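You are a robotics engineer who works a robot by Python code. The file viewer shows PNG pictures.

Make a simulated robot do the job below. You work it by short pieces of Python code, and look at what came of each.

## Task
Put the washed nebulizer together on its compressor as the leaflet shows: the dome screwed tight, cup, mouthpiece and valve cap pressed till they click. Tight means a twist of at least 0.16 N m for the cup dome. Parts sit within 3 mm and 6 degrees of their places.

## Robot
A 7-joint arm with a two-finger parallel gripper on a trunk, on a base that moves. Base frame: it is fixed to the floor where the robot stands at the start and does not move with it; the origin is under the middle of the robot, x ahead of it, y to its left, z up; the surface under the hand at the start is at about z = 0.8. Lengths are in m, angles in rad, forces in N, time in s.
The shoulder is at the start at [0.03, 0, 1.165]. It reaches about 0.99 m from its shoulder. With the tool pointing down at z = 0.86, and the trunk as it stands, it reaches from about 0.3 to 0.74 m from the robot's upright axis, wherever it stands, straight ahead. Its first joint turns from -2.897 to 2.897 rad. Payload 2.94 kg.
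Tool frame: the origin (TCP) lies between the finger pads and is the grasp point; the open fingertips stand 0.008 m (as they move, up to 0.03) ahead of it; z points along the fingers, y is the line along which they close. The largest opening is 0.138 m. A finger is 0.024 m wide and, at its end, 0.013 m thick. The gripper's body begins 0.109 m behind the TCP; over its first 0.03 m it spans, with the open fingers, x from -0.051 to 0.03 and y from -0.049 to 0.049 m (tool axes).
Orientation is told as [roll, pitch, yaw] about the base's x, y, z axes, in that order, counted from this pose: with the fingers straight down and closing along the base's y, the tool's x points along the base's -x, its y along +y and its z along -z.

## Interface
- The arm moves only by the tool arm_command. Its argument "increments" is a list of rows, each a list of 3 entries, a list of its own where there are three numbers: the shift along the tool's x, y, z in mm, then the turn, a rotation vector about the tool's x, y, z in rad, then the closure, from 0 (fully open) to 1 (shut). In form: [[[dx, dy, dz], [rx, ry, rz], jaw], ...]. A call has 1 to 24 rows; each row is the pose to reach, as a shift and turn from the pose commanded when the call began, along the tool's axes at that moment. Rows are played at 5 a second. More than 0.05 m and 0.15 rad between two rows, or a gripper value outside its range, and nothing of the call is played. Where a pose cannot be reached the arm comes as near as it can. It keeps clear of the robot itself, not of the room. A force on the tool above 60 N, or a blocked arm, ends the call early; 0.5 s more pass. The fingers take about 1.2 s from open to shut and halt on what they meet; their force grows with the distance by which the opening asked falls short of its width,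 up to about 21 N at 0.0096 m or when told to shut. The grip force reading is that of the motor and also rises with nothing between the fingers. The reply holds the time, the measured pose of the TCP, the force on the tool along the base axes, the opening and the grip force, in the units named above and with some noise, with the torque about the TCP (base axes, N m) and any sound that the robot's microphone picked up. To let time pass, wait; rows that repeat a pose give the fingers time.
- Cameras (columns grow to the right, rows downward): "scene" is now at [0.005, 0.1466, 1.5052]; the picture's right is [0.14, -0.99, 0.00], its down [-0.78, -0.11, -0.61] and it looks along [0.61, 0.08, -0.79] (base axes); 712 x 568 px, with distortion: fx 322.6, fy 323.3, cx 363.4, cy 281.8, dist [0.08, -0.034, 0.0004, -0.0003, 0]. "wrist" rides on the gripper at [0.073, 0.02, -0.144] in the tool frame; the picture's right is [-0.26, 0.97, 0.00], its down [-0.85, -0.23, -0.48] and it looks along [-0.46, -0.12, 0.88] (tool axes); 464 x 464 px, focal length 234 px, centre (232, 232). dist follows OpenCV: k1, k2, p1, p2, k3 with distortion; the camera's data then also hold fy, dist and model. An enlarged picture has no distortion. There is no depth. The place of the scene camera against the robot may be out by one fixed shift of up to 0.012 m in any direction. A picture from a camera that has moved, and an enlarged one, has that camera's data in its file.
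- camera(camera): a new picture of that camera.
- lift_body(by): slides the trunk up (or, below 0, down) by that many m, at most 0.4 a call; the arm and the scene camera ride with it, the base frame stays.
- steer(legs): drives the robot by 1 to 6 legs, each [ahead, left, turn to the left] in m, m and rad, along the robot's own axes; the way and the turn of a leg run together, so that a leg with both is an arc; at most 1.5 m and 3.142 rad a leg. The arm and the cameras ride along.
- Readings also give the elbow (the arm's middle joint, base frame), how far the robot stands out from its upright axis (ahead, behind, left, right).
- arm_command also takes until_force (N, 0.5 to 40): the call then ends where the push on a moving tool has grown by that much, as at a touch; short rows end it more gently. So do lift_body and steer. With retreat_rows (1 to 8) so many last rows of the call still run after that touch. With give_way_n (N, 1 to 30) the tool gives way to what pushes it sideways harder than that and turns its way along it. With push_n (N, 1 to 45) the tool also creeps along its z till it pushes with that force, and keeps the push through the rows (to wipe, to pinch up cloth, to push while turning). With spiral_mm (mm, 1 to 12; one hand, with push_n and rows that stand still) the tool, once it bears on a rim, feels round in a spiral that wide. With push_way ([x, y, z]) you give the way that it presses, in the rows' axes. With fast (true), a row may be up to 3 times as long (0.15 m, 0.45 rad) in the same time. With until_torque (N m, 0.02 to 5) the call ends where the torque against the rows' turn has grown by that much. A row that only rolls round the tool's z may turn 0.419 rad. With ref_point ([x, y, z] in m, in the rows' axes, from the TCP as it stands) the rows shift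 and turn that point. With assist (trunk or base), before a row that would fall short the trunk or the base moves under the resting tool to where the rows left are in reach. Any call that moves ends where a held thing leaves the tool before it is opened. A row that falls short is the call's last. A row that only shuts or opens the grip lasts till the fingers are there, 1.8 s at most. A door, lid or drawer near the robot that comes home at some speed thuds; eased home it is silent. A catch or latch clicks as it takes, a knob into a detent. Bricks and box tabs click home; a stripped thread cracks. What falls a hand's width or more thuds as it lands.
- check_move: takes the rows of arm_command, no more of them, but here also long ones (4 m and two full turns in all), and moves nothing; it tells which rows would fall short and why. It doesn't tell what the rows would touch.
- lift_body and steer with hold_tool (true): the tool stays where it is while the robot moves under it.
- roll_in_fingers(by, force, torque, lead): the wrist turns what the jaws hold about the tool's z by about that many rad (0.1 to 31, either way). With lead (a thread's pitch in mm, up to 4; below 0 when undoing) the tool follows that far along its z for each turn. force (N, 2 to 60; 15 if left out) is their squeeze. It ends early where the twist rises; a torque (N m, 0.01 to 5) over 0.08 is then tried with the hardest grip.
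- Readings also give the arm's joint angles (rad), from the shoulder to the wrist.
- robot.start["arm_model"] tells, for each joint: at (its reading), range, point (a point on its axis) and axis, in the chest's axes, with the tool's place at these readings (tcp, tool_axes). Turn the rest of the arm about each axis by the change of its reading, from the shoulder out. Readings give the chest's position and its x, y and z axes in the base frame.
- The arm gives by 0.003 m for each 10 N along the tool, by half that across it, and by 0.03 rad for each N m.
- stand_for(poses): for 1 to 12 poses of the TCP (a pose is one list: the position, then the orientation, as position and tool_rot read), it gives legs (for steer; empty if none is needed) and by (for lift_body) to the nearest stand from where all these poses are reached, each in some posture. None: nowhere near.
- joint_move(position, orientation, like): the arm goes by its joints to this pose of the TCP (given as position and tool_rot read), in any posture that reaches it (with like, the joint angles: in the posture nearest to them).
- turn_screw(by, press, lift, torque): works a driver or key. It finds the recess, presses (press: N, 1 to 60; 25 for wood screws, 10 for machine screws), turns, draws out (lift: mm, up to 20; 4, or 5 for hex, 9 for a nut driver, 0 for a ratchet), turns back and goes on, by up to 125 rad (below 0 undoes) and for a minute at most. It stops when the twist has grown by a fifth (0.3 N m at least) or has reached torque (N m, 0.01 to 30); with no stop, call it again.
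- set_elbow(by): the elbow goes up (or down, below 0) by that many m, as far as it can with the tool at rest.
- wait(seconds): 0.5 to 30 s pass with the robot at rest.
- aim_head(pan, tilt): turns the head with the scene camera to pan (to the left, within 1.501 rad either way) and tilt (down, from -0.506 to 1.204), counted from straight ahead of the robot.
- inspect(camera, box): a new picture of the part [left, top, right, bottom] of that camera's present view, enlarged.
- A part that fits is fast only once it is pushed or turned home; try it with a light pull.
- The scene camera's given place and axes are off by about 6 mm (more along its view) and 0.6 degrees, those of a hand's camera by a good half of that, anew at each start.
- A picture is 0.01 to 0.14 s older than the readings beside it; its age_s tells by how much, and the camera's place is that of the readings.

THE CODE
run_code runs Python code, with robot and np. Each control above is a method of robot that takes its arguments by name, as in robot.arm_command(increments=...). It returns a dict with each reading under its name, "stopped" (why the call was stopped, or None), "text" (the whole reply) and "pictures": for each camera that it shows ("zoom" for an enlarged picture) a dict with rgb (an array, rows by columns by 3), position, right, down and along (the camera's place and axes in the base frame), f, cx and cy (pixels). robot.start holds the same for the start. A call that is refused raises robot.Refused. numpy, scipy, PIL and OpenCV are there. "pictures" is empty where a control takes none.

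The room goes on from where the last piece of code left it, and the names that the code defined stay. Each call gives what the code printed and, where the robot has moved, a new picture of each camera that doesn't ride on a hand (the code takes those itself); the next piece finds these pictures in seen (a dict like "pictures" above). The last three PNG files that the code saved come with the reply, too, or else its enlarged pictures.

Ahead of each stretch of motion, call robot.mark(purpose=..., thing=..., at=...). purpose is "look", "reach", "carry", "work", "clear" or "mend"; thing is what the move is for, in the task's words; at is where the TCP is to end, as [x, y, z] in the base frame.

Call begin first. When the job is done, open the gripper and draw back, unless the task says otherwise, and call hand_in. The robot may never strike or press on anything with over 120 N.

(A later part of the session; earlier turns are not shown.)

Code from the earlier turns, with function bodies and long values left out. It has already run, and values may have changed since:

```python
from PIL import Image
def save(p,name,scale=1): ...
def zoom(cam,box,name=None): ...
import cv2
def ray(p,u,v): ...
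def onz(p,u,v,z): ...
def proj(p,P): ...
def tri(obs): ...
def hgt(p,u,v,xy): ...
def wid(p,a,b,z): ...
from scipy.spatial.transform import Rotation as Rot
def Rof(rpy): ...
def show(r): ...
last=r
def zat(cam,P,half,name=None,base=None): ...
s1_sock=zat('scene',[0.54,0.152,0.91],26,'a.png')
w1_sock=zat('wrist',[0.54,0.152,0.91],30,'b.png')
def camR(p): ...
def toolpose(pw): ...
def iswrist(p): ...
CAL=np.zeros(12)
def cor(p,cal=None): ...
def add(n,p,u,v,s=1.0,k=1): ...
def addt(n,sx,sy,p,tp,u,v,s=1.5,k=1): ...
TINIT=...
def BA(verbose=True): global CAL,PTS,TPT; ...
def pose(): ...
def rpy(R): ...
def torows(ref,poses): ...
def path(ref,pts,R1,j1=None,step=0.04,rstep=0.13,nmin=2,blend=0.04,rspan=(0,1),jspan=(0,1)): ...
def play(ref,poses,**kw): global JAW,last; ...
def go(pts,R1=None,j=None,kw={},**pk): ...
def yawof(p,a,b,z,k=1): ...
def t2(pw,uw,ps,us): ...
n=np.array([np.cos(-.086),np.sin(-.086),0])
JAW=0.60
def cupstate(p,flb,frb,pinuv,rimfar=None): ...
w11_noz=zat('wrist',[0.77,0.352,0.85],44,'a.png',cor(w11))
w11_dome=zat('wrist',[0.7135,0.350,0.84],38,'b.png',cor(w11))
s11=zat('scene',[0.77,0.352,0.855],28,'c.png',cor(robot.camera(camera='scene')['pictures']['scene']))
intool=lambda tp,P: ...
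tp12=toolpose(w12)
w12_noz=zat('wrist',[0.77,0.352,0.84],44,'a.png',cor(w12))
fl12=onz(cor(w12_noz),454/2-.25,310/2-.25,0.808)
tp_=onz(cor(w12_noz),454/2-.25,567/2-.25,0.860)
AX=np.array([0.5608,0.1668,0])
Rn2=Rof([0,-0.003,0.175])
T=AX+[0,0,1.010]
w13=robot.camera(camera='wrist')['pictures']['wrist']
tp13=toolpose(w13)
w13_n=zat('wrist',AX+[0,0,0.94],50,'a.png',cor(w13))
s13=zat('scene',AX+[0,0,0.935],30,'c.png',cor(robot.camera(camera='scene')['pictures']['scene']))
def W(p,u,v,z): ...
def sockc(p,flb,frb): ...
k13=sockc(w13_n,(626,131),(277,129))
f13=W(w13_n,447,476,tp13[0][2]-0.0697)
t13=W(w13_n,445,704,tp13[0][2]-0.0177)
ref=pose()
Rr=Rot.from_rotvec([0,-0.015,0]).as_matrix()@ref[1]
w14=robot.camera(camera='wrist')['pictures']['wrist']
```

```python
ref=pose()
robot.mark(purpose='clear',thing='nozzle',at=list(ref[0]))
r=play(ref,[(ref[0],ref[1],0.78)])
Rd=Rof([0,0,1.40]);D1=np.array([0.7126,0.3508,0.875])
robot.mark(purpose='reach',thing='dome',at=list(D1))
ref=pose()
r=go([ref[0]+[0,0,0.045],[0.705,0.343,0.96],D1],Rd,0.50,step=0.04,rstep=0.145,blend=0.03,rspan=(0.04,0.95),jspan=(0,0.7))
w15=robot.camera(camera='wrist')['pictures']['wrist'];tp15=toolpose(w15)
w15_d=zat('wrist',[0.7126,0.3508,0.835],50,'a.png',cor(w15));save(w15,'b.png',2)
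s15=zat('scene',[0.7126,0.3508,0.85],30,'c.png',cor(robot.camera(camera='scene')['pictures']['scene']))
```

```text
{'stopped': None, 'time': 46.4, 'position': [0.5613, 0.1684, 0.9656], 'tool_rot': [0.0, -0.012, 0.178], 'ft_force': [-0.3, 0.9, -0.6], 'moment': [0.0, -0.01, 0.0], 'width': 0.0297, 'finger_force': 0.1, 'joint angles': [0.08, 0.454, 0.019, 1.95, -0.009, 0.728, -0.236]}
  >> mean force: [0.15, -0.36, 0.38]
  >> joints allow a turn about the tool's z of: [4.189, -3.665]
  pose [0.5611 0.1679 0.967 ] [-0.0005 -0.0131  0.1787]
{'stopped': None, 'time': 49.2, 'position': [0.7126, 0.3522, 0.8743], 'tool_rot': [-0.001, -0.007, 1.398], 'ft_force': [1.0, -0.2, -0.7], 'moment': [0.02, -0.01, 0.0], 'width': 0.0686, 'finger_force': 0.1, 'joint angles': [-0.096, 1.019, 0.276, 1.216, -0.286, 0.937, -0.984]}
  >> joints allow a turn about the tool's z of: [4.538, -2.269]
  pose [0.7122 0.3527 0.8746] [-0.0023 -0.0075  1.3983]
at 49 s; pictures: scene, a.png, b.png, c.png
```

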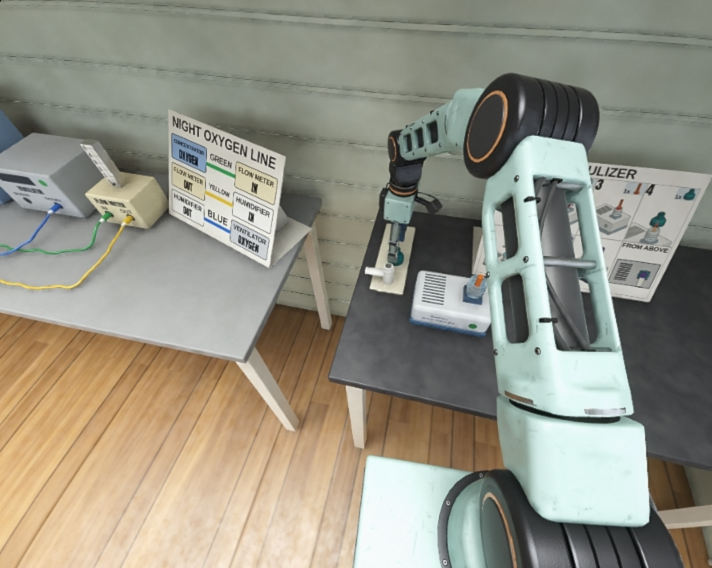

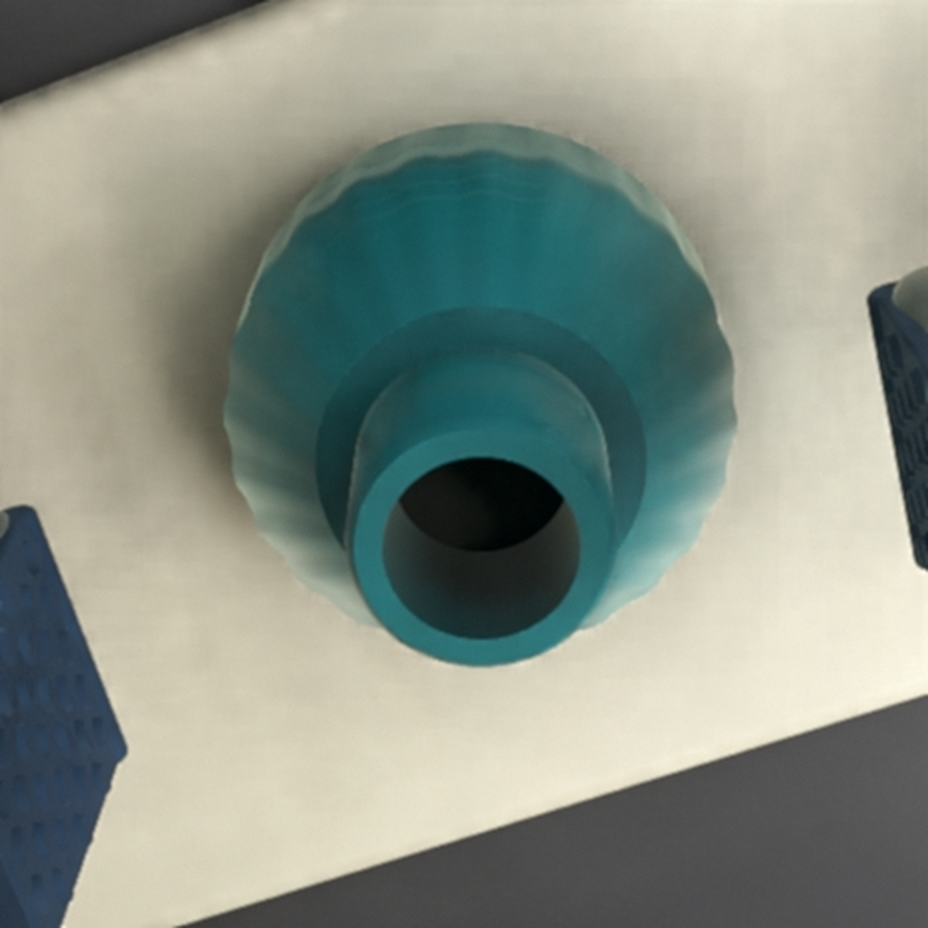

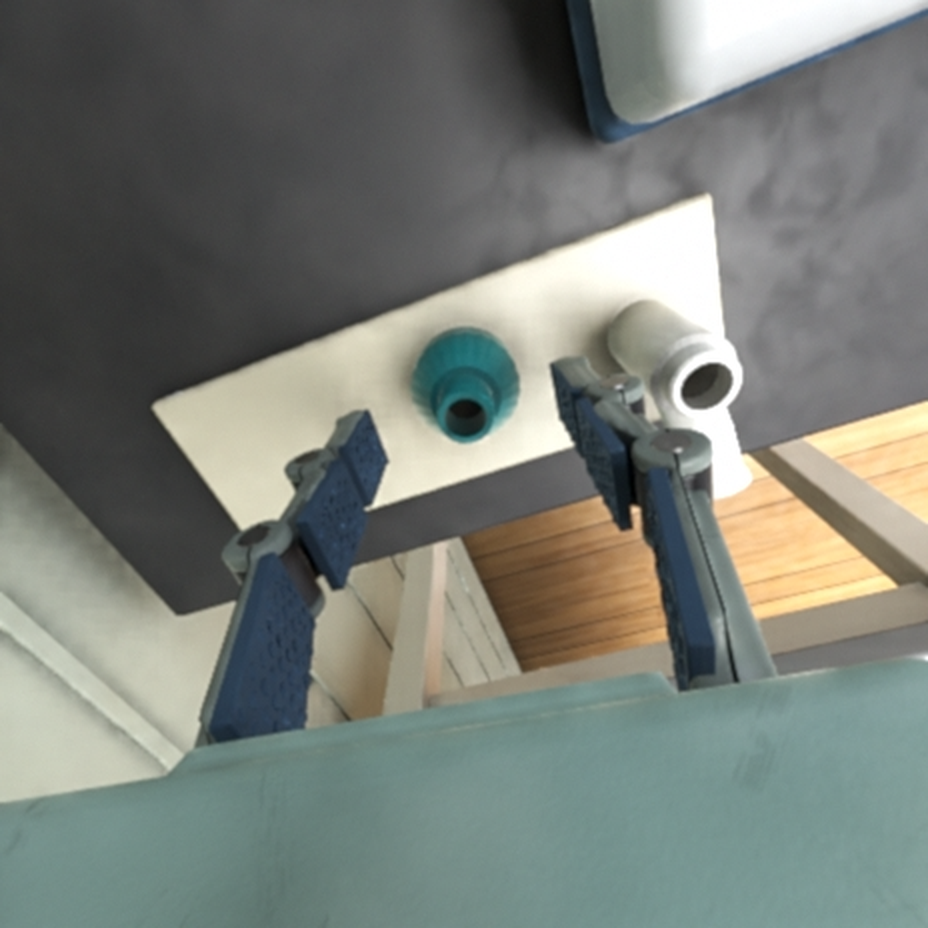

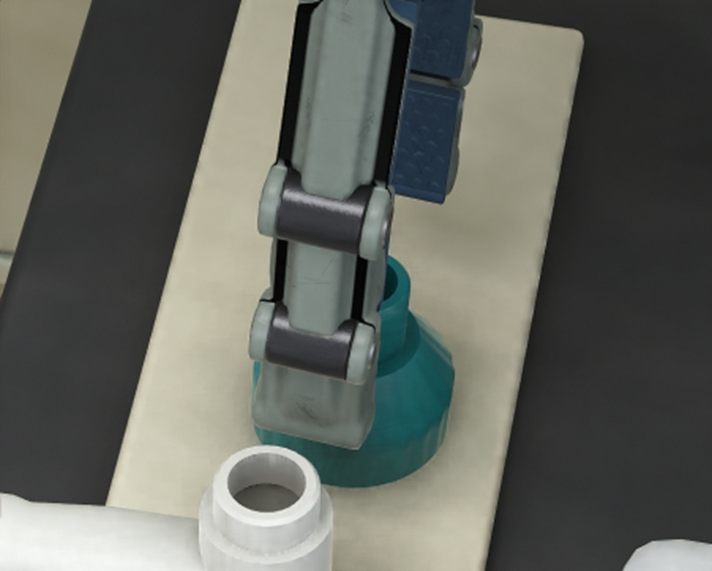

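```python
w15_mp=zoom('wrist',[285,142,397,254]);save(w15_mp,'a.png',2)
add('dometop',w15_d,481.5,548,1,2);add('dometop',w11_dome,462.5,461,1,2);add('dometop',s11,351.5,481)
add('noztop',w11_noz,477,499,1,2);add('noztop',s11,365,266,1.2)
BA(False);print(CAL,{k:PTS[k] for k in('dometop','noztop','hole','cap','mptop')},TPT['tip2'])
zt=PTS['dometop'][2]
d15=W(w15_d,481.5,548,zt);print(d15,intool(tp15,d15))
# profile
c=d15
for nm,uv in [('shoulder near',(481,307)),('skirt top near',(481,154)),('bottom near',(481,123))]:
    print(nm,[(z,round(np.linalg.norm((W(w15_d,*uv,z)-c)[:2]),4)) for z in (0.805,0.81,0.82,0.825,0.83,0.835)])
print('shoulder r',np.linalg.norm(W(w15_d,316,462,0.833)-W(w15_d,648,462,0.833))/2,'skirt r',np.linalg.norm(W(w15_d,223,412,0.82)-W(w15_d,738,415,0.82))/2)
s15c=zat('scene',AX+[0,0,0.92],26,'c.png',cor(robot.camera(camera='scene')['pictures']['scene']))
```

```text
[-0.0007  0.0036  0.0076 -0.0022  0.0024 -0.0047 -0.006  -0.0041  0.0143
 -0.0015 -0.0078  0.0045] {'dometop': array([0.7118, 0.3507, 0.8534]), 'noztop': array([0.7682, 0.3524, 0.8627]), 'hole': array([0.5598, 0.1668, 0.8771]), 'cap': array([0.6376, 0.01  , 0.8143]), 'mptop': array([0.6343, 0.3669, 0.8692])} [0.0116 0.0316 0.0282]
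[0.7113 0.3515 0.8534] [0.0015 0.0007 0.0212]
shoulder near [(0.805, np.float64(0.0048)), (0.81, np.float64(0.0063)), (0.82, np.float64(0.0094)), (0.825, np.float64(0.0109)), (0.83, np.float64(0.0125)), (0.835, np.float64(0.014))]
skirt top near [(0.805, np.float64(0.0196)), (0.81, np.float64(0.0208)), (0.82, np.float64(0.0232)), (0.825, np.float64(0.0244)), (0.83, np.float64(0.0255)), (0.835, np.float64(0.0267))]
bottom near [(0.805, np.float64(0.0225)), (0.81, np.float64(0.0236)), (0.82, np.float64(0.0259)), (0.825, np.float64(0.027)), (0.83, np.float64(0.0281)), (0.835, np.float64(0.0292))]
shoulder r 0.014615669574665466 skirt r 0.024036095373712783
at 49 s; pictures: a.png, c.png
```

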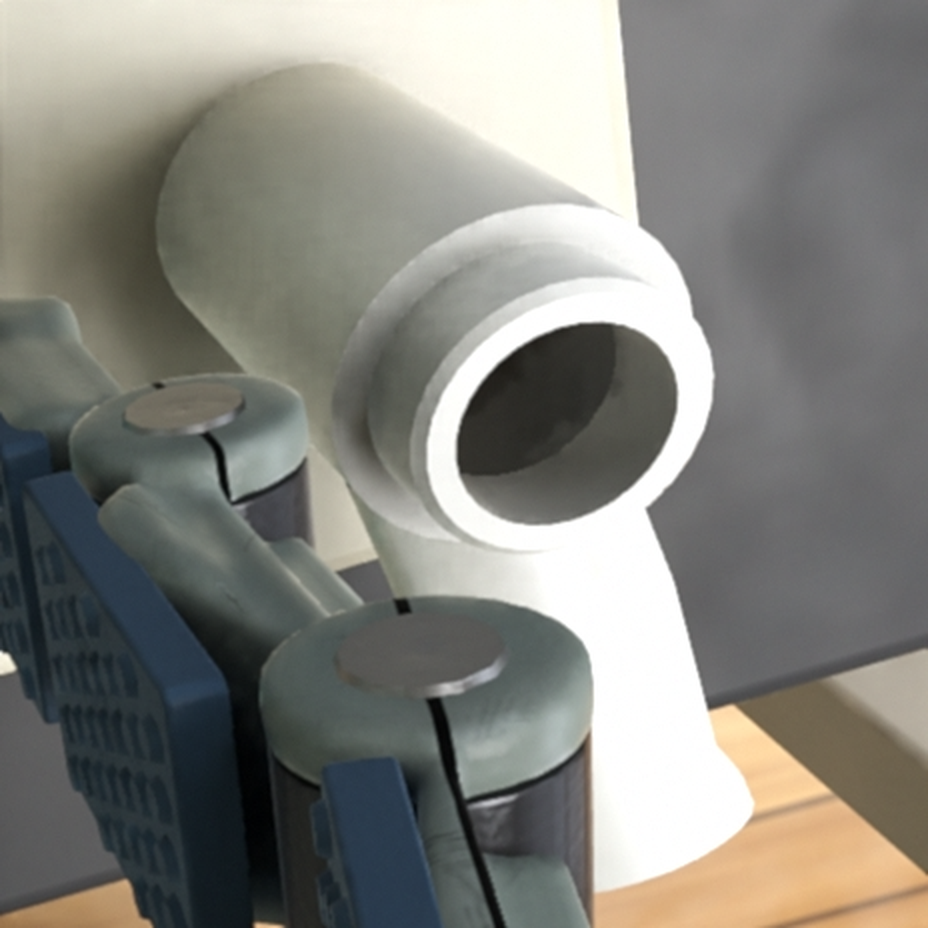

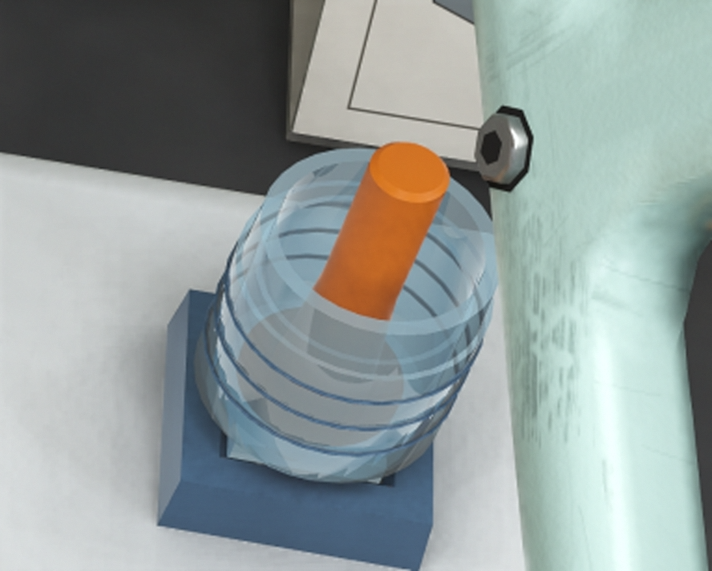

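```python
ZF=PTS['hole'][2]
G=np.array([0.7113,0.3515,0.8395])
robot.mark(purpose='reach',thing='dome',at=list(G))
ref=pose();ps=path(ref,[G],Rd,0.575,step=0.013,jspan=(0,0.15))
ps+=[(G,Rd,0.63),(G,Rd,0.76)]
r=play(ref,ps)
w16=robot.camera(camera='wrist')['pictures']['wrist'];tp16=toolpose(w16)
w16_d=zat('wrist',[0.7113,0.3515,0.835],62,'a.png',cor(w16))
s16=zat('scene',[0.7113,0.3515,0.84],30,'c.png',cor(robot.camera(camera='scene')['pictures']['scene']))
```

```text
{'stopped': None, 'time': 51.2, 'position': [0.711, 0.349, 0.8373], 'tool_rot': [0.006, 0.006, 1.397], 'ft_force': [0.2, -0.3, 0.9], 'moment': [0.01, 0.02, 0.0], 'width': 0.0468, 'finger_force': 20.9, 'joint angles': [-0.105, 1.086, 0.262, 1.194, -0.298, 0.904, -0.981]}
  >> mean force: [0.14, 0.15, -0.27]
  >> joints allow a turn about the tool's z of: [4.538, -2.269]
  pose [0.7114 0.3495 0.8387] [0.0044 0.0047 1.3978]
at 51 s; pictures: scene, a.png, c.png
```

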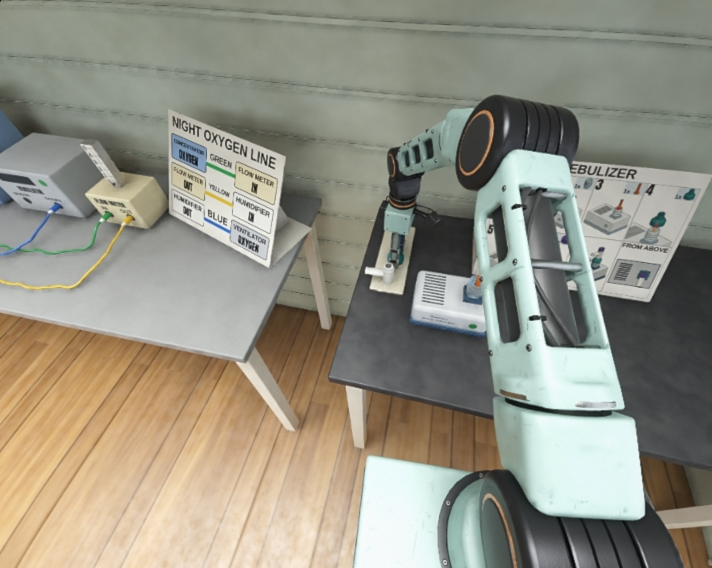

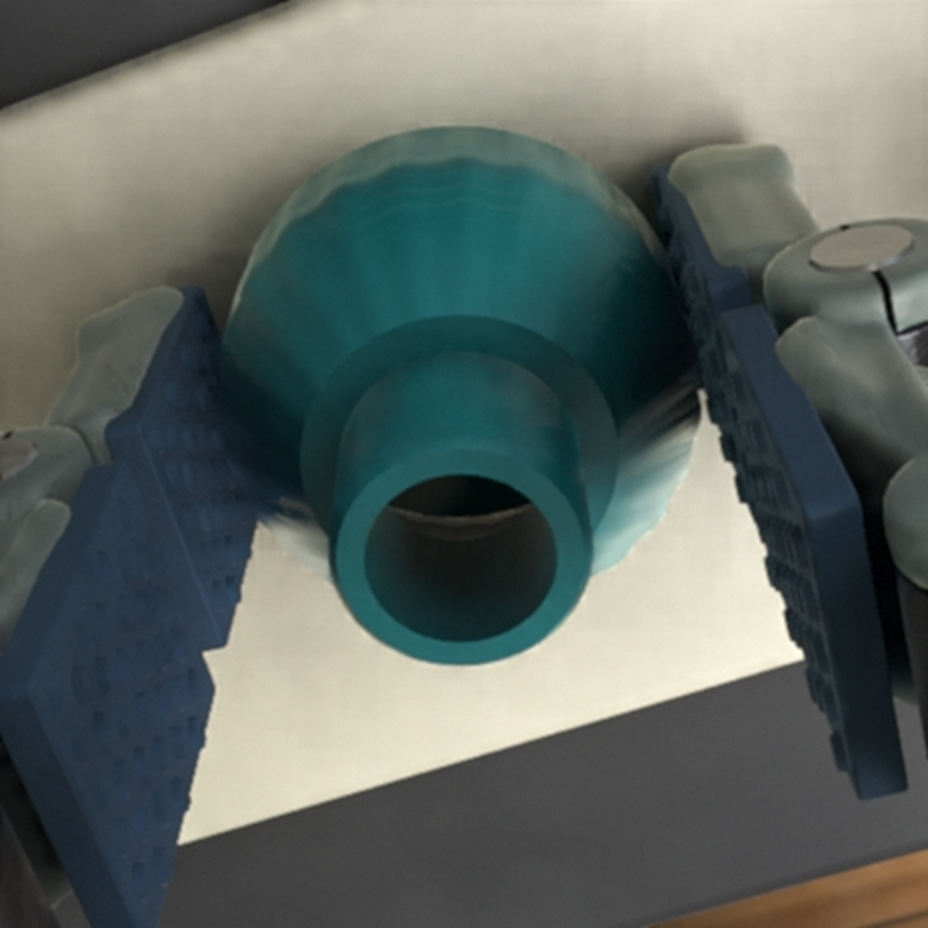

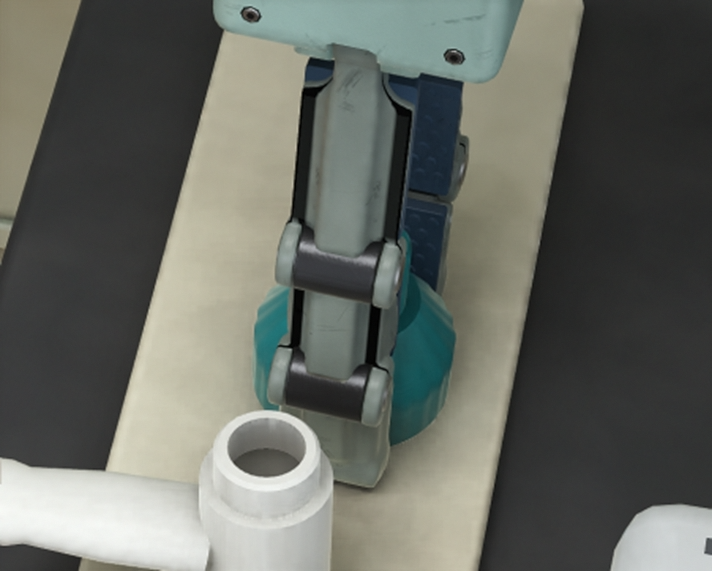

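```python
d16=W(w16_d,460.5,558,zt);dome_t=intool(tp16,d16);print(d16,dome_t,intool(tp16,W(w16_d,460,455,0.837)))
AX=np.array([0.5598,0.1671,0]);Rd2=Rof([0,0,2.7])
T=AX+[0,0,0.972]-Rd2@(dome_t*[1,1,0])
robot.mark(purpose='carry',thing='dome',at=list(T-[0,0,.012]))
ref=pose()
r=go([ref[0]+[0,0,0.125],T+[0.004,0.004,0.045],T],Rd2,step=0.035,rstep=0.145,blend=0.035,rspan=(0.12,0.95))
w17=robot.camera(camera='wrist')['pictures']['wrist'];tp17=toolpose(w17)
w17_d=zat('wrist',AX+[0,0,0.945],70,'a.png',cor(w17));save(w17,'b.png',2)
s17=zat('scene',AX+[0,0,0.94],34,'c.png',cor(robot.camera(camera='scene')['pictures']['scene']))
```

```text
[0.7116 0.3511 0.8534] [-0.0015  0.0002 -0.0147] [-0.0003  0.0006  0.0017]
{'stopped': None, 'time': 54.5, 'position': [0.5608, 0.167, 0.9725], 'tool_rot': [0.0, -0.002, 2.701], 'ft_force': [-1.5, -0.2, 0.1], 'moment': [-0.02, 0.03, 0.0], 'width': 0.0468, 'finger_force': 20.7, 'joint angles': [0.565, 0.525, 0.618, 1.929, -0.408, 0.815, -2.426]}
  >> joints allow a turn about the tool's z of: [6.283, -1.047]
  pose [0.5598 0.1668 0.9732] [ 0.0002 -0.0028  2.7014]
at 54 s; pictures: scene, a.png, b.png, c.png
```

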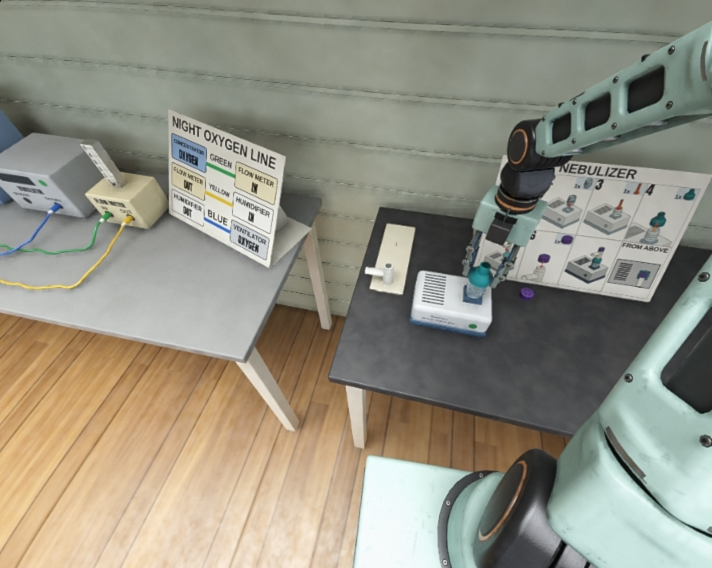

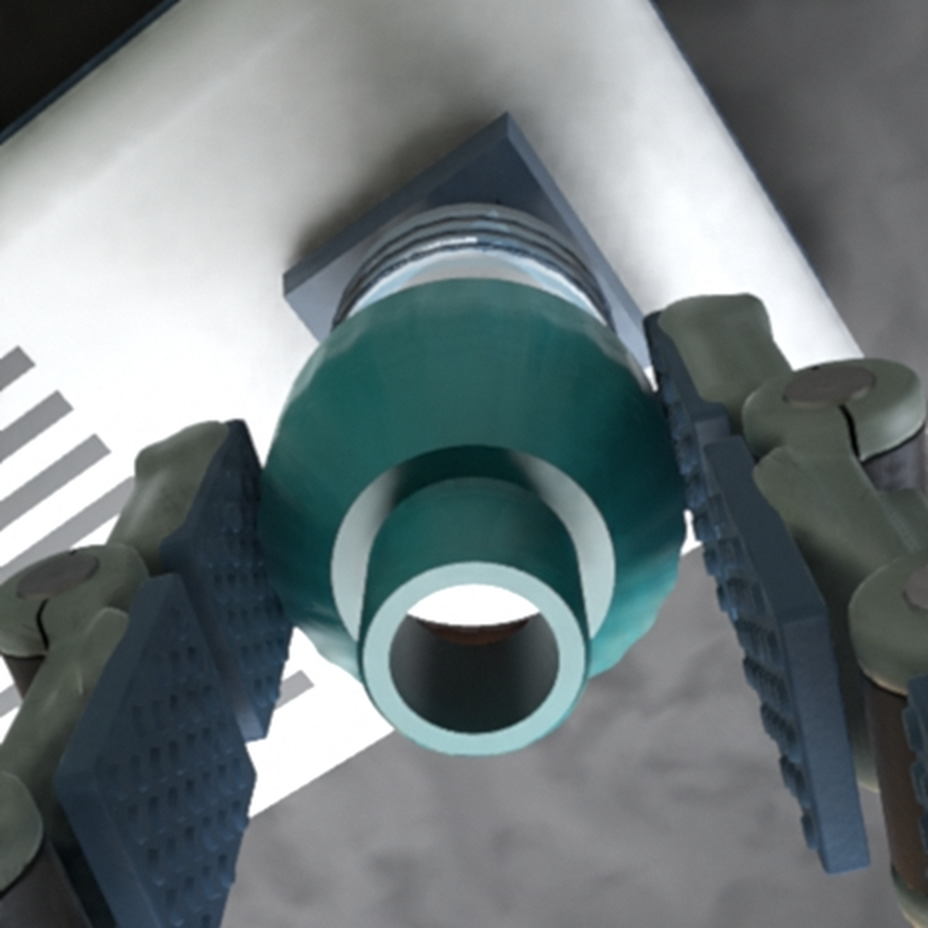

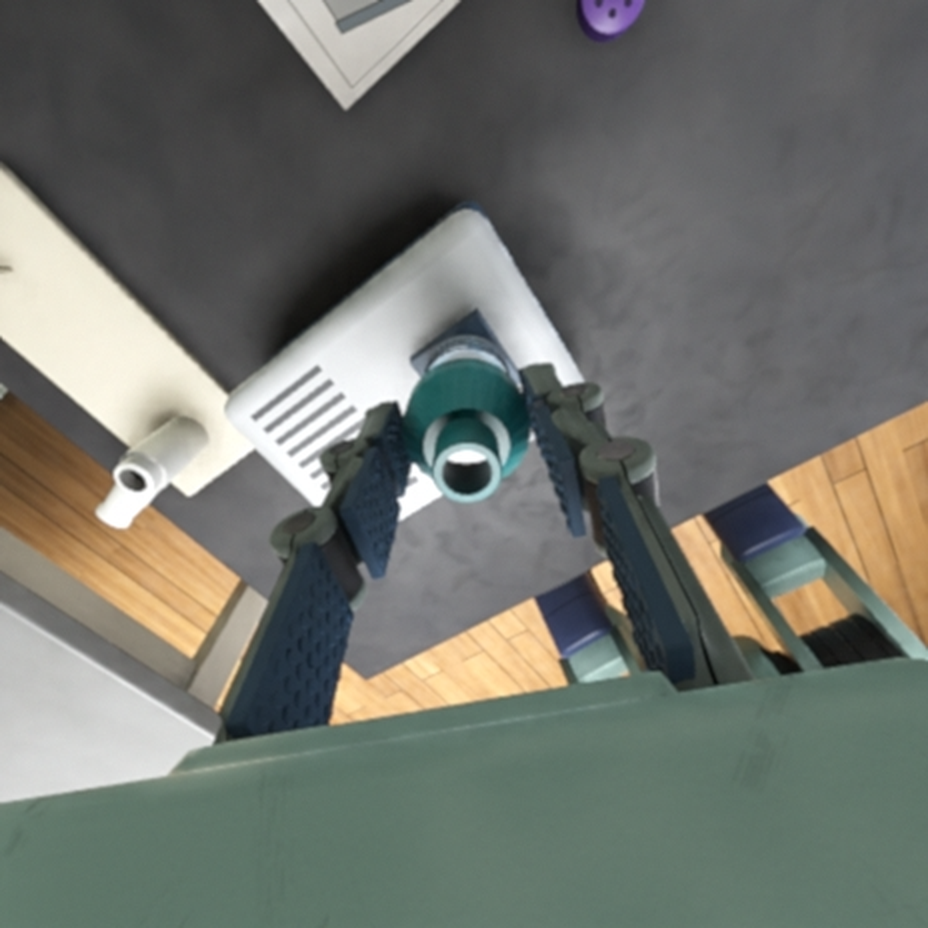

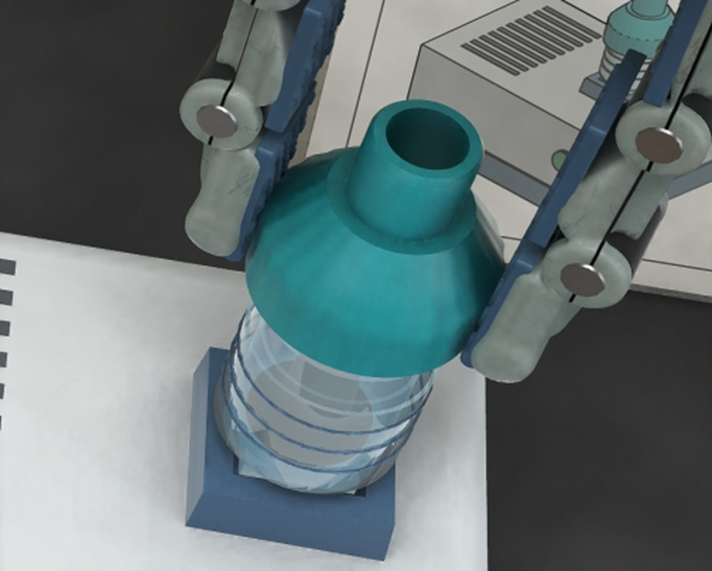

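```python
add('BL',w17_d,283,294,1,2);add('BR',w17_d,506,129,1.2,2)
add('BRb',w17_d,507,111,.8,2);add('BRb',w1_sock,408,645,1,2);add('BLb',w17_d,284,274,.8,2);add('BLb',s1_sock,191,186,1.5)
add('FLb',s17,185,525);add('FRb',s17,385,561);add('BL',s17,209,348)
add('h17',w17_d,473.5,659,1,2);add('h17',s17,427,139)
TINIT['piv17']=[.013,.037,-.005]
addt('piv17',1,1,w17_d,tp17,829,385,.8,2);addt('piv17',1,-1,w17_d,tp17,57,575,.8,2);addt('piv17',-1,1,s17,tp17,581,281,1);addt('piv17',-1,-1,s17,tp17,216,121,1)
BA(False);print(CAL,{k:PTS[k] for k in('dometop','hole','cap','mptop','h17')},TPT['tip2'],TPT['piv17'])
ZF=PTS['hole'][2];zt=PTS['dometop'][2]
dome_t=intool(tp16,W(w16_d,460.5,558,zt));print('dome_t',dome_t,intool(tp17,PTS['h17']),'sh',intool(tp16,W(w16_d,460,455,zt-.016)))
A=W(w17_d,284,274,ZF);B=W(w17_d,507,111,ZF);kw_=(A+B)/2-0.021*n if isinstance(n,np.ndarray) else None
nn=np.array([np.cos(-.088),np.sin(-.088),0]);kw_=(A+B)/2-0.021*nn;print('wrist sock',kw_,np.linalg.norm(A-B))
A=onz(cor(s17),185,525,ZF);B=onz(cor(s17),385,561,ZF);ks_=(A+B)/2+0.021*nn;print('scene sock',ks_,np.linalg.norm(A-B))
for z in (0.986,0.987,0.988,0.989): print(z,W(w17_d,473.5,659,z)-kw_,onz(cor(s17),427,139,z)-ks_)
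def circ(im,p,c,r,col=(255,0,0),k=1,R=np.eye(3)):
    t=np.linspace(0,2*np.pi,60,endpoint=False);P=np.array(c)+r*(np.stack([np.cos(t),np.sin(t),0*t],1)@R.T)
    for u,v in proj(cor(p),P): cv2.circle(im,(int(round(((u+.5)*k-.5)*8)),int(round(((v+.5)*k-.5)*8))),8,col,-1,cv2.LINE_AA,3)
def overlay(p,cs,name):
    k=2;im=cv2.resize(p['rgb'],None,fx=k,fy=k,interpolation=cv2.INTER_CUBIC)
    for c,r,col in cs: circ(im,p,c,r,col,k)
    Image.fromarray(im).save(name)
h=PTS['h17'];Y=(255,255,0);Rr_=(255,0,0)
for p,k,nm in ((w17_d,kw_,'a.png'),(s17,ks_,'b.png')):
    overlay(p,[(h,.008,Rr_),(h-[0,0,.016],.0145,Rr_),(h-[0,0,.046],.023,Rr_),(k+[0,0,.014],.019,Y)],nm)
```

```text
[-0.0007  0.004   0.0062 -0.0015  0.0024 -0.0048 -0.0061 -0.0044  0.0128
 -0.0016 -0.0078  0.0044] {'dometop': array([0.7113, 0.3506, 0.8545]), 'hole': array([0.5591, 0.1668, 0.8783]), 'cap': array([0.6369, 0.0099, 0.8157]), 'mptop': array([0.6337, 0.3669, 0.8704]), 'h17': array([0.5588, 0.1675, 0.9887])} [0.0117 0.0318 0.0277] [ 0.0142  0.0366 -0.0096]
dome_t [-0.0013  0.0002 -0.0158] [-0.0013 -0.0002 -0.0155] sh [0.0002 0.0006 0.0002]
wrist sock [0.5582 0.1668 0.8783] 0.041599225116053296
scene sock [0.5591 0.1664 0.8783] 0.042229528684628245
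0.986 [-0.0008  0.0014  0.1077] [0.0019 0.     0.1077]
0.987 [-0.0004  0.0011  0.1087] [0.001  0.0004 0.1087]
0.988 [0.     0.0007 0.1097] [0.0001 0.0008 0.1097]
0.989 [0.0005 0.0004 0.1107] [-0.0008  0.0011  0.1107]
at 54 s; pictures: a.png, b.png
```

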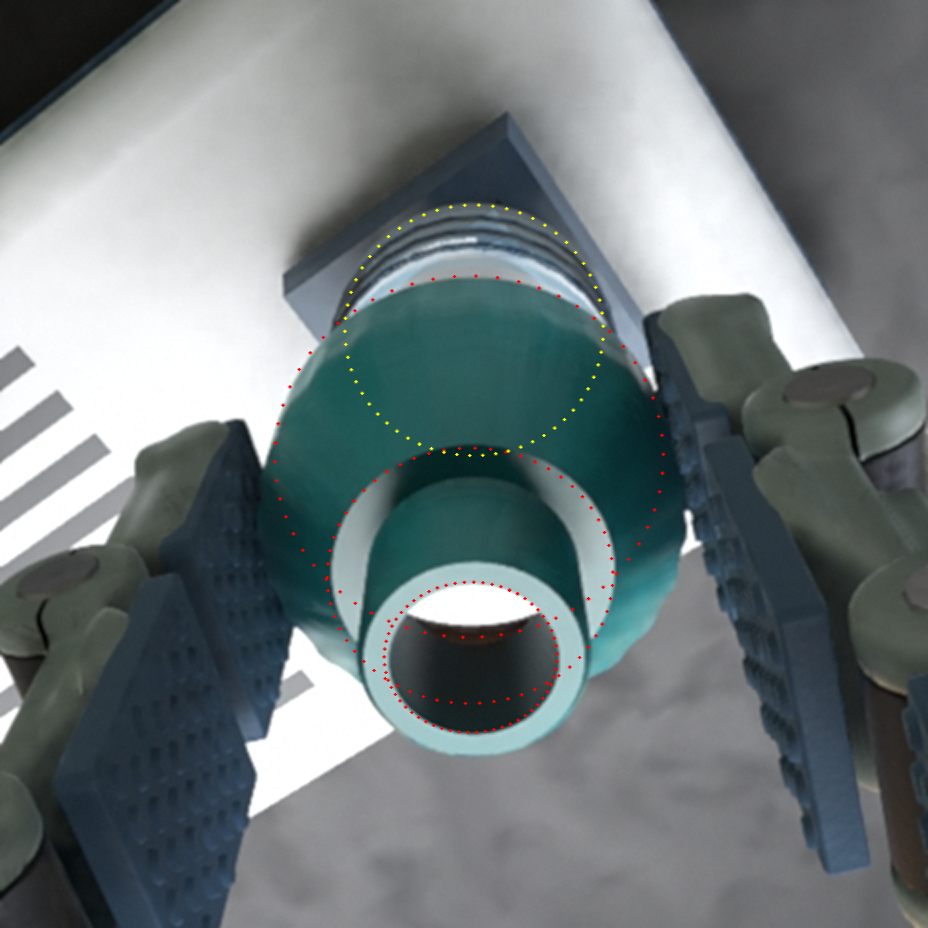

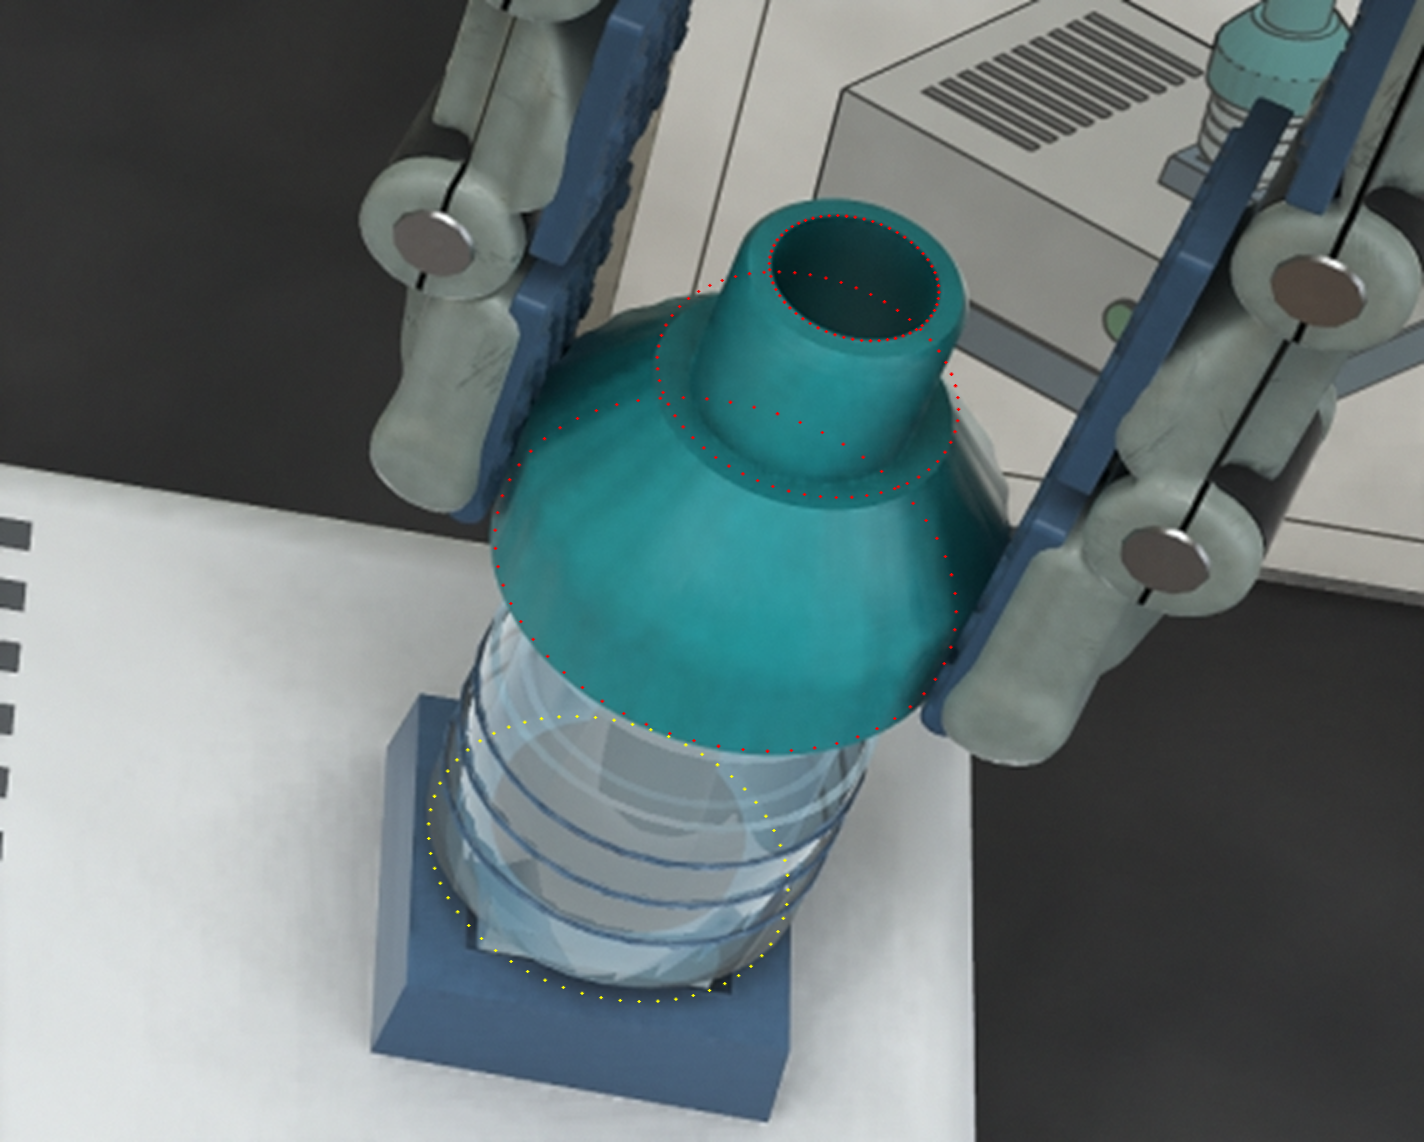

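```python
ref=pose();Rr=Rof([0.001,0.002,2.7014])
robot.mark(purpose='carry',thing='dome',at=list(ref[0]+[0,-.0007,-.014]))
r=play(ref,[(ref[0]+[0,-.0007,-d/1000],Rr,JAW) for d in (2,4,6,7.5,9,10.5,12,13.2,14.4,15.6,16.8,18,19.2,20.4)],until_force=4)
w18=robot.camera(camera='wrist')['pictures']['wrist'];tp18=toolpose(w18)
AX=np.array([0.5591,0.1668,0])
def sview(name='c.png',z=0.94,h=34): return zat('scene',AX+[0,0,z],h,name,cor(robot.camera(camera='scene')['pictures']['scene']))
w18_d=zat('wrist',AX+[0,0,0.935],70,'a.png',cor(w18));s18=sview()
```

```text
{'stopped': "stopped in row 8: the force on the tool changed by as much as was asked; the commanded pose now lies on the row's line, as far along as the tool got", 'time': 56.5, 'position': [0.5617, 0.1659, 0.9597], 'tool_rot': [-0.004, 0.005, 2.699], 'ft_force': [-0.2, -0.7, -0.1], 'moment': [-0.05, 0.03, -0.02], 'width': 0.0468, 'finger_force': 21.4, 'joint angles': [0.557, 0.543, 0.602, 1.943, -0.429, 0.778, -2.412]}
  >> joints allow a turn about the tool's z of: [6.283, -1.047]
  >> stopped in row 8: the force on the tool changed by as much as was asked; the commanded pose now lies on the row's line, as far along as the tool got
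  pose [0.5604 0.1662 0.9615] [-0.0056  0.0039  2.7016]
at 56 s; pictures: scene, a.png, c.png
```

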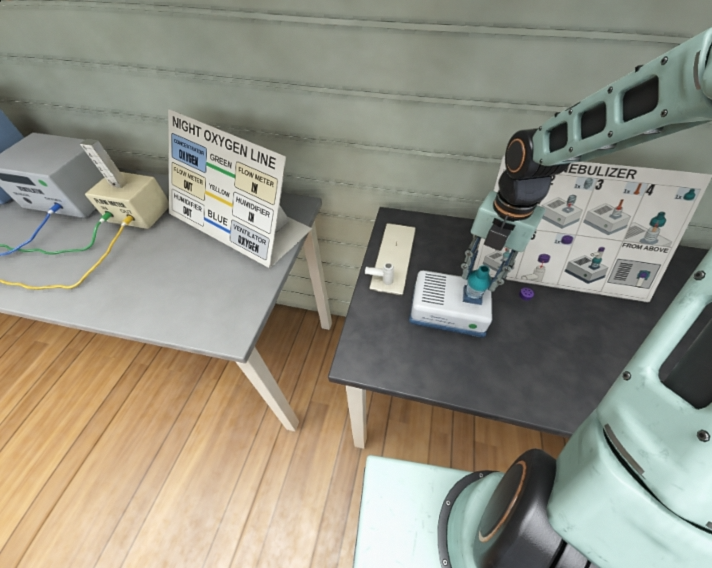

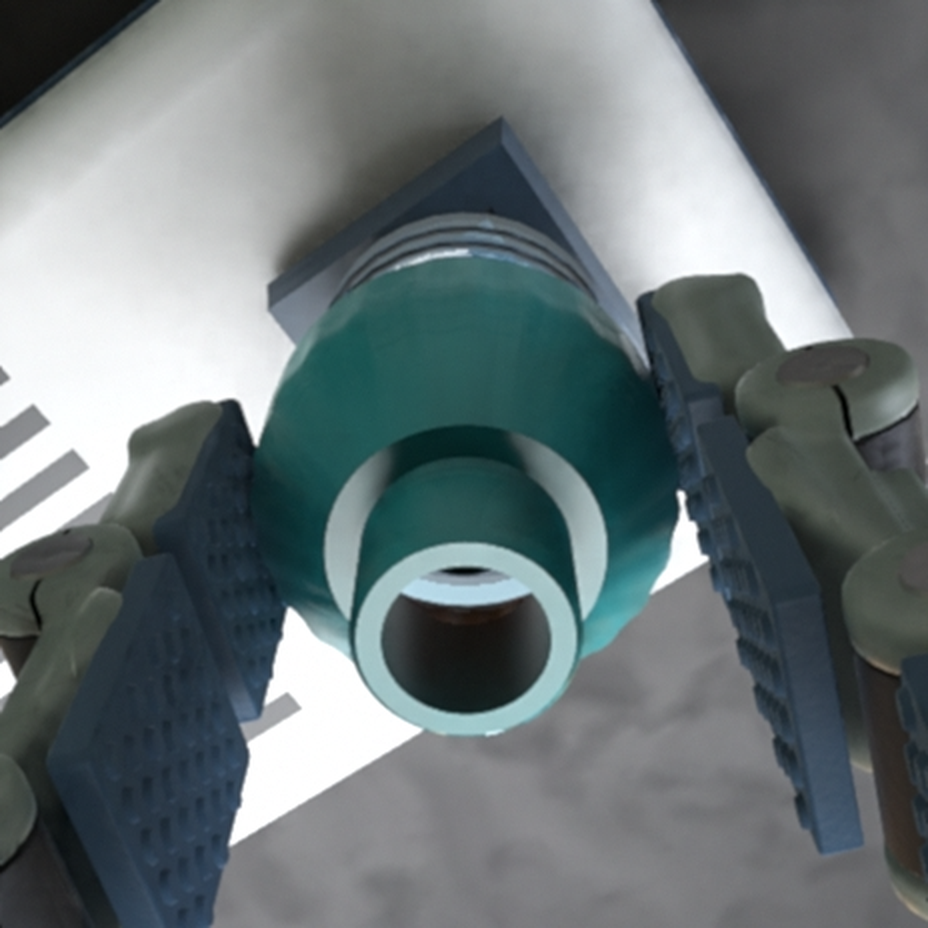

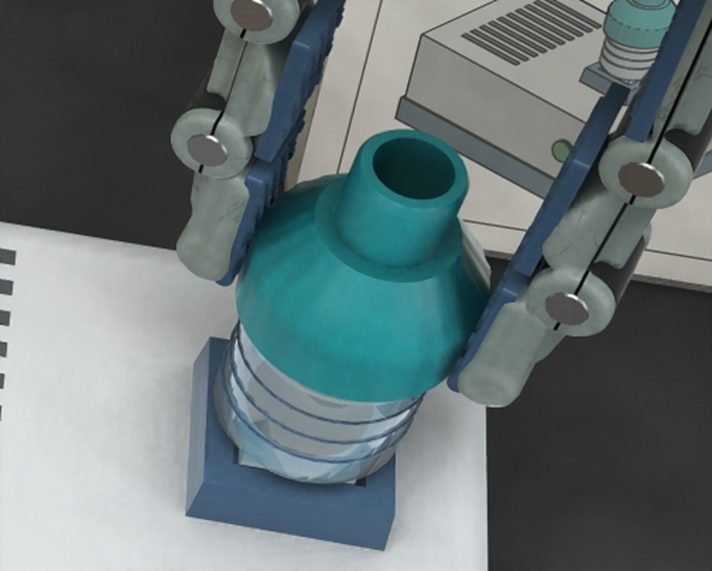

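```python
cd=np.array([-1.3,0.0,0.0]);TURN=0.0
def screw(total,n,extra=(0,0,0),**kw):
    global last,TURN
    ref=pose();rows=[];e=ref[1].T@np.array(extra,float)
    for k in range(1,n+1):
        th=total*k/n;s=cd-Rot.from_euler('z',th).apply(cd)+e*min(1,k/2)
        rows.append([[float(x) for x in s],[0,0,float(th)],JAW])
    r=robot.arm_command(increments=rows,**kw);last=r;show(r)
    P,R=pose();d=(rpy(ref[1])[2]-rpy(R)[2]+1)%(2*np.pi)-1;TURN+=d;print('  pose',P,rpy(R),'turned',TURN,'axis',P+R@cd/1000);return r
robot.mark(purpose='work',thing='dome',at=list(AX+[0,0,0.957]))
r=screw(1.6,11,push_n=6,until_torque=0.12)
s19=sview()
```

```text
{'stopped': None, 'time': 59.1, 'position': [0.5572, 0.1646, 0.9597], 'tool_rot': [-0.005, 0.002, 1.107], 'ft_force': [-2.5, 0.5, 7.2], 'moment': [0.08, 0.27, 0.04], 'width': 0.0468, 'finger_force': 21.5, 'joint angles': [0.255, 0.476, 0.225, 1.95, -0.161, 0.728, -1.042]}
  >> joints allow a turn about the tool's z of: [5.061, -2.793]
  pose [0.5598 0.1662 0.96  ] [-0.0064 -0.0017  1.1068] turned 1.594848986735061 axis [0.5604 0.1673 0.96  ]
at 59 s; pictures: scene, c.png
```

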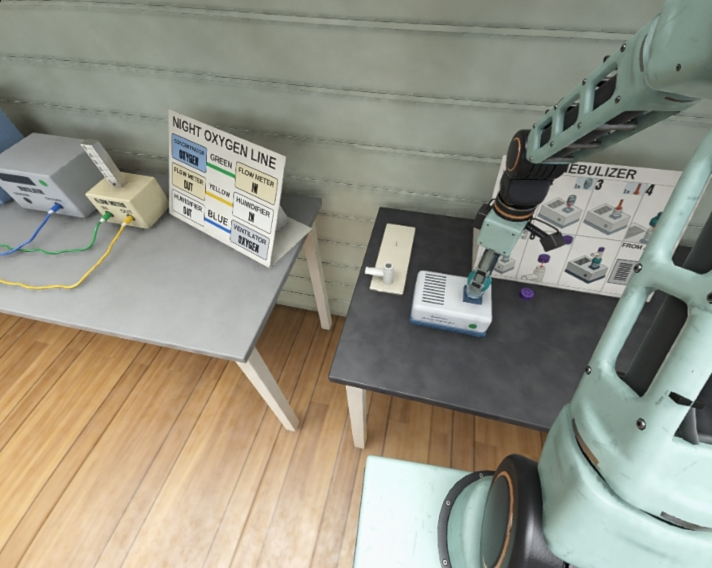

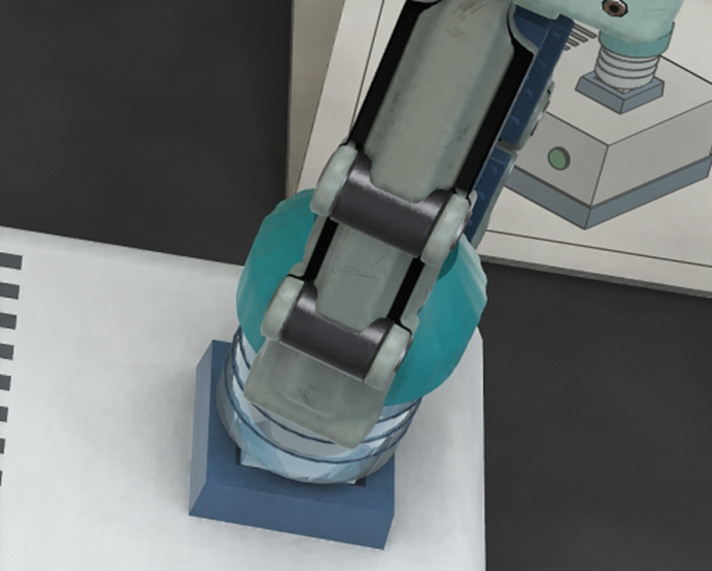

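```python
robot.mark(purpose='work',thing='dome',at=list(AX+[0,0,0.957]))
r=screw(1.6,12,extra=(-0.3,0,0),push_n=6,until_torque=0.12)
s20=sview()
```

```text
{'stopped': None, 'time': 62.0, 'position': [0.5585, 0.168, 0.9579], 'tool_rot': [0.002, -0.005, -0.495], 'ft_force': [-1.8, 2.1, 4.1], 'moment': [-0.02, 0.16, -0.01], 'width': 0.0468, 'finger_force': 21.1, 'joint angles': [-0.059, 0.469, -0.148, 1.957, 0.099, 0.717, 0.346]}
  >> joints allow a turn about the tool's z of: [3.491, -4.363]
  pose [0.5581 0.1675 0.9596] [ 0.002  -0.0074 -0.4968] turned 3.1984124906604534 axis [0.5592 0.1669 0.9596]
at 62 s; pictures: scene, c.png
```

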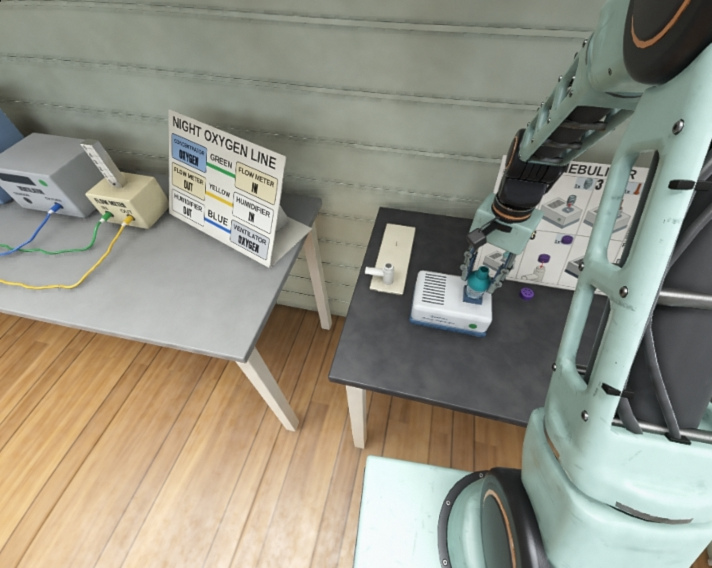

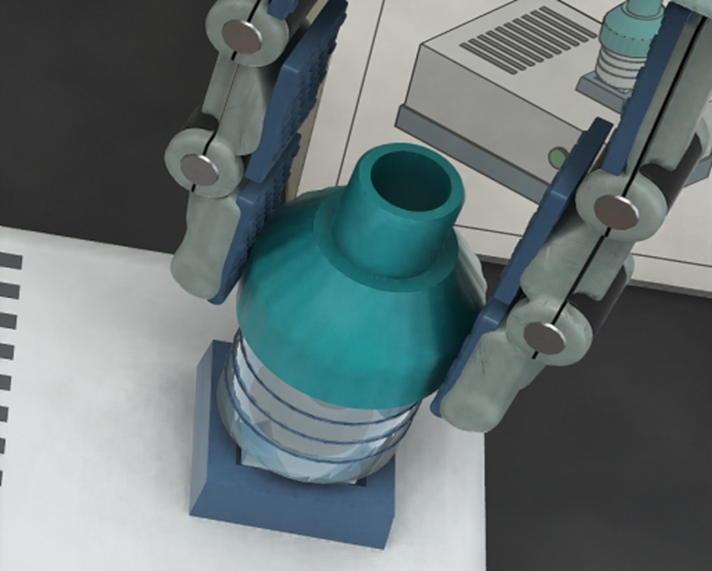

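```python
print(hgt(cor(s18),413,168,AX),hgt(cor(s20),410,181,AX))
robot.mark(purpose='work',thing='dome',at=list(AX+[0,0,0.957]))
r=screw(1.7,24,extra=(-0.2,0.25,0),push_n=6,until_torque=0.11)
s21=sview()
```

```text
[0.559  0.1666 0.9766] [0.559  0.1665 0.9746]
{'stopped': None, 'time': 67.2, 'position': [0.5608, 0.1676, 0.959], 'tool_rot': [0.005, 0.003, -2.195], 'ft_force': [-0.5, 2.3, 4.4], 'moment': [0.06, 0.04, 0.07], 'width': 0.0468, 'finger_force': 20.7, 'joint angles': [-0.38, 0.536, -0.548, 1.946, 0.394, 0.763, 1.798]}
  >> joints allow a turn about the tool's z of: [1.745, -5.934]
  pose [0.5597 0.1677 0.9575] [ 0.0048  0.0008 -2.1915] turned 4.893127757130138 axis [0.559  0.1666 0.9575]
at 67 s; pictures: scene, c.png
```

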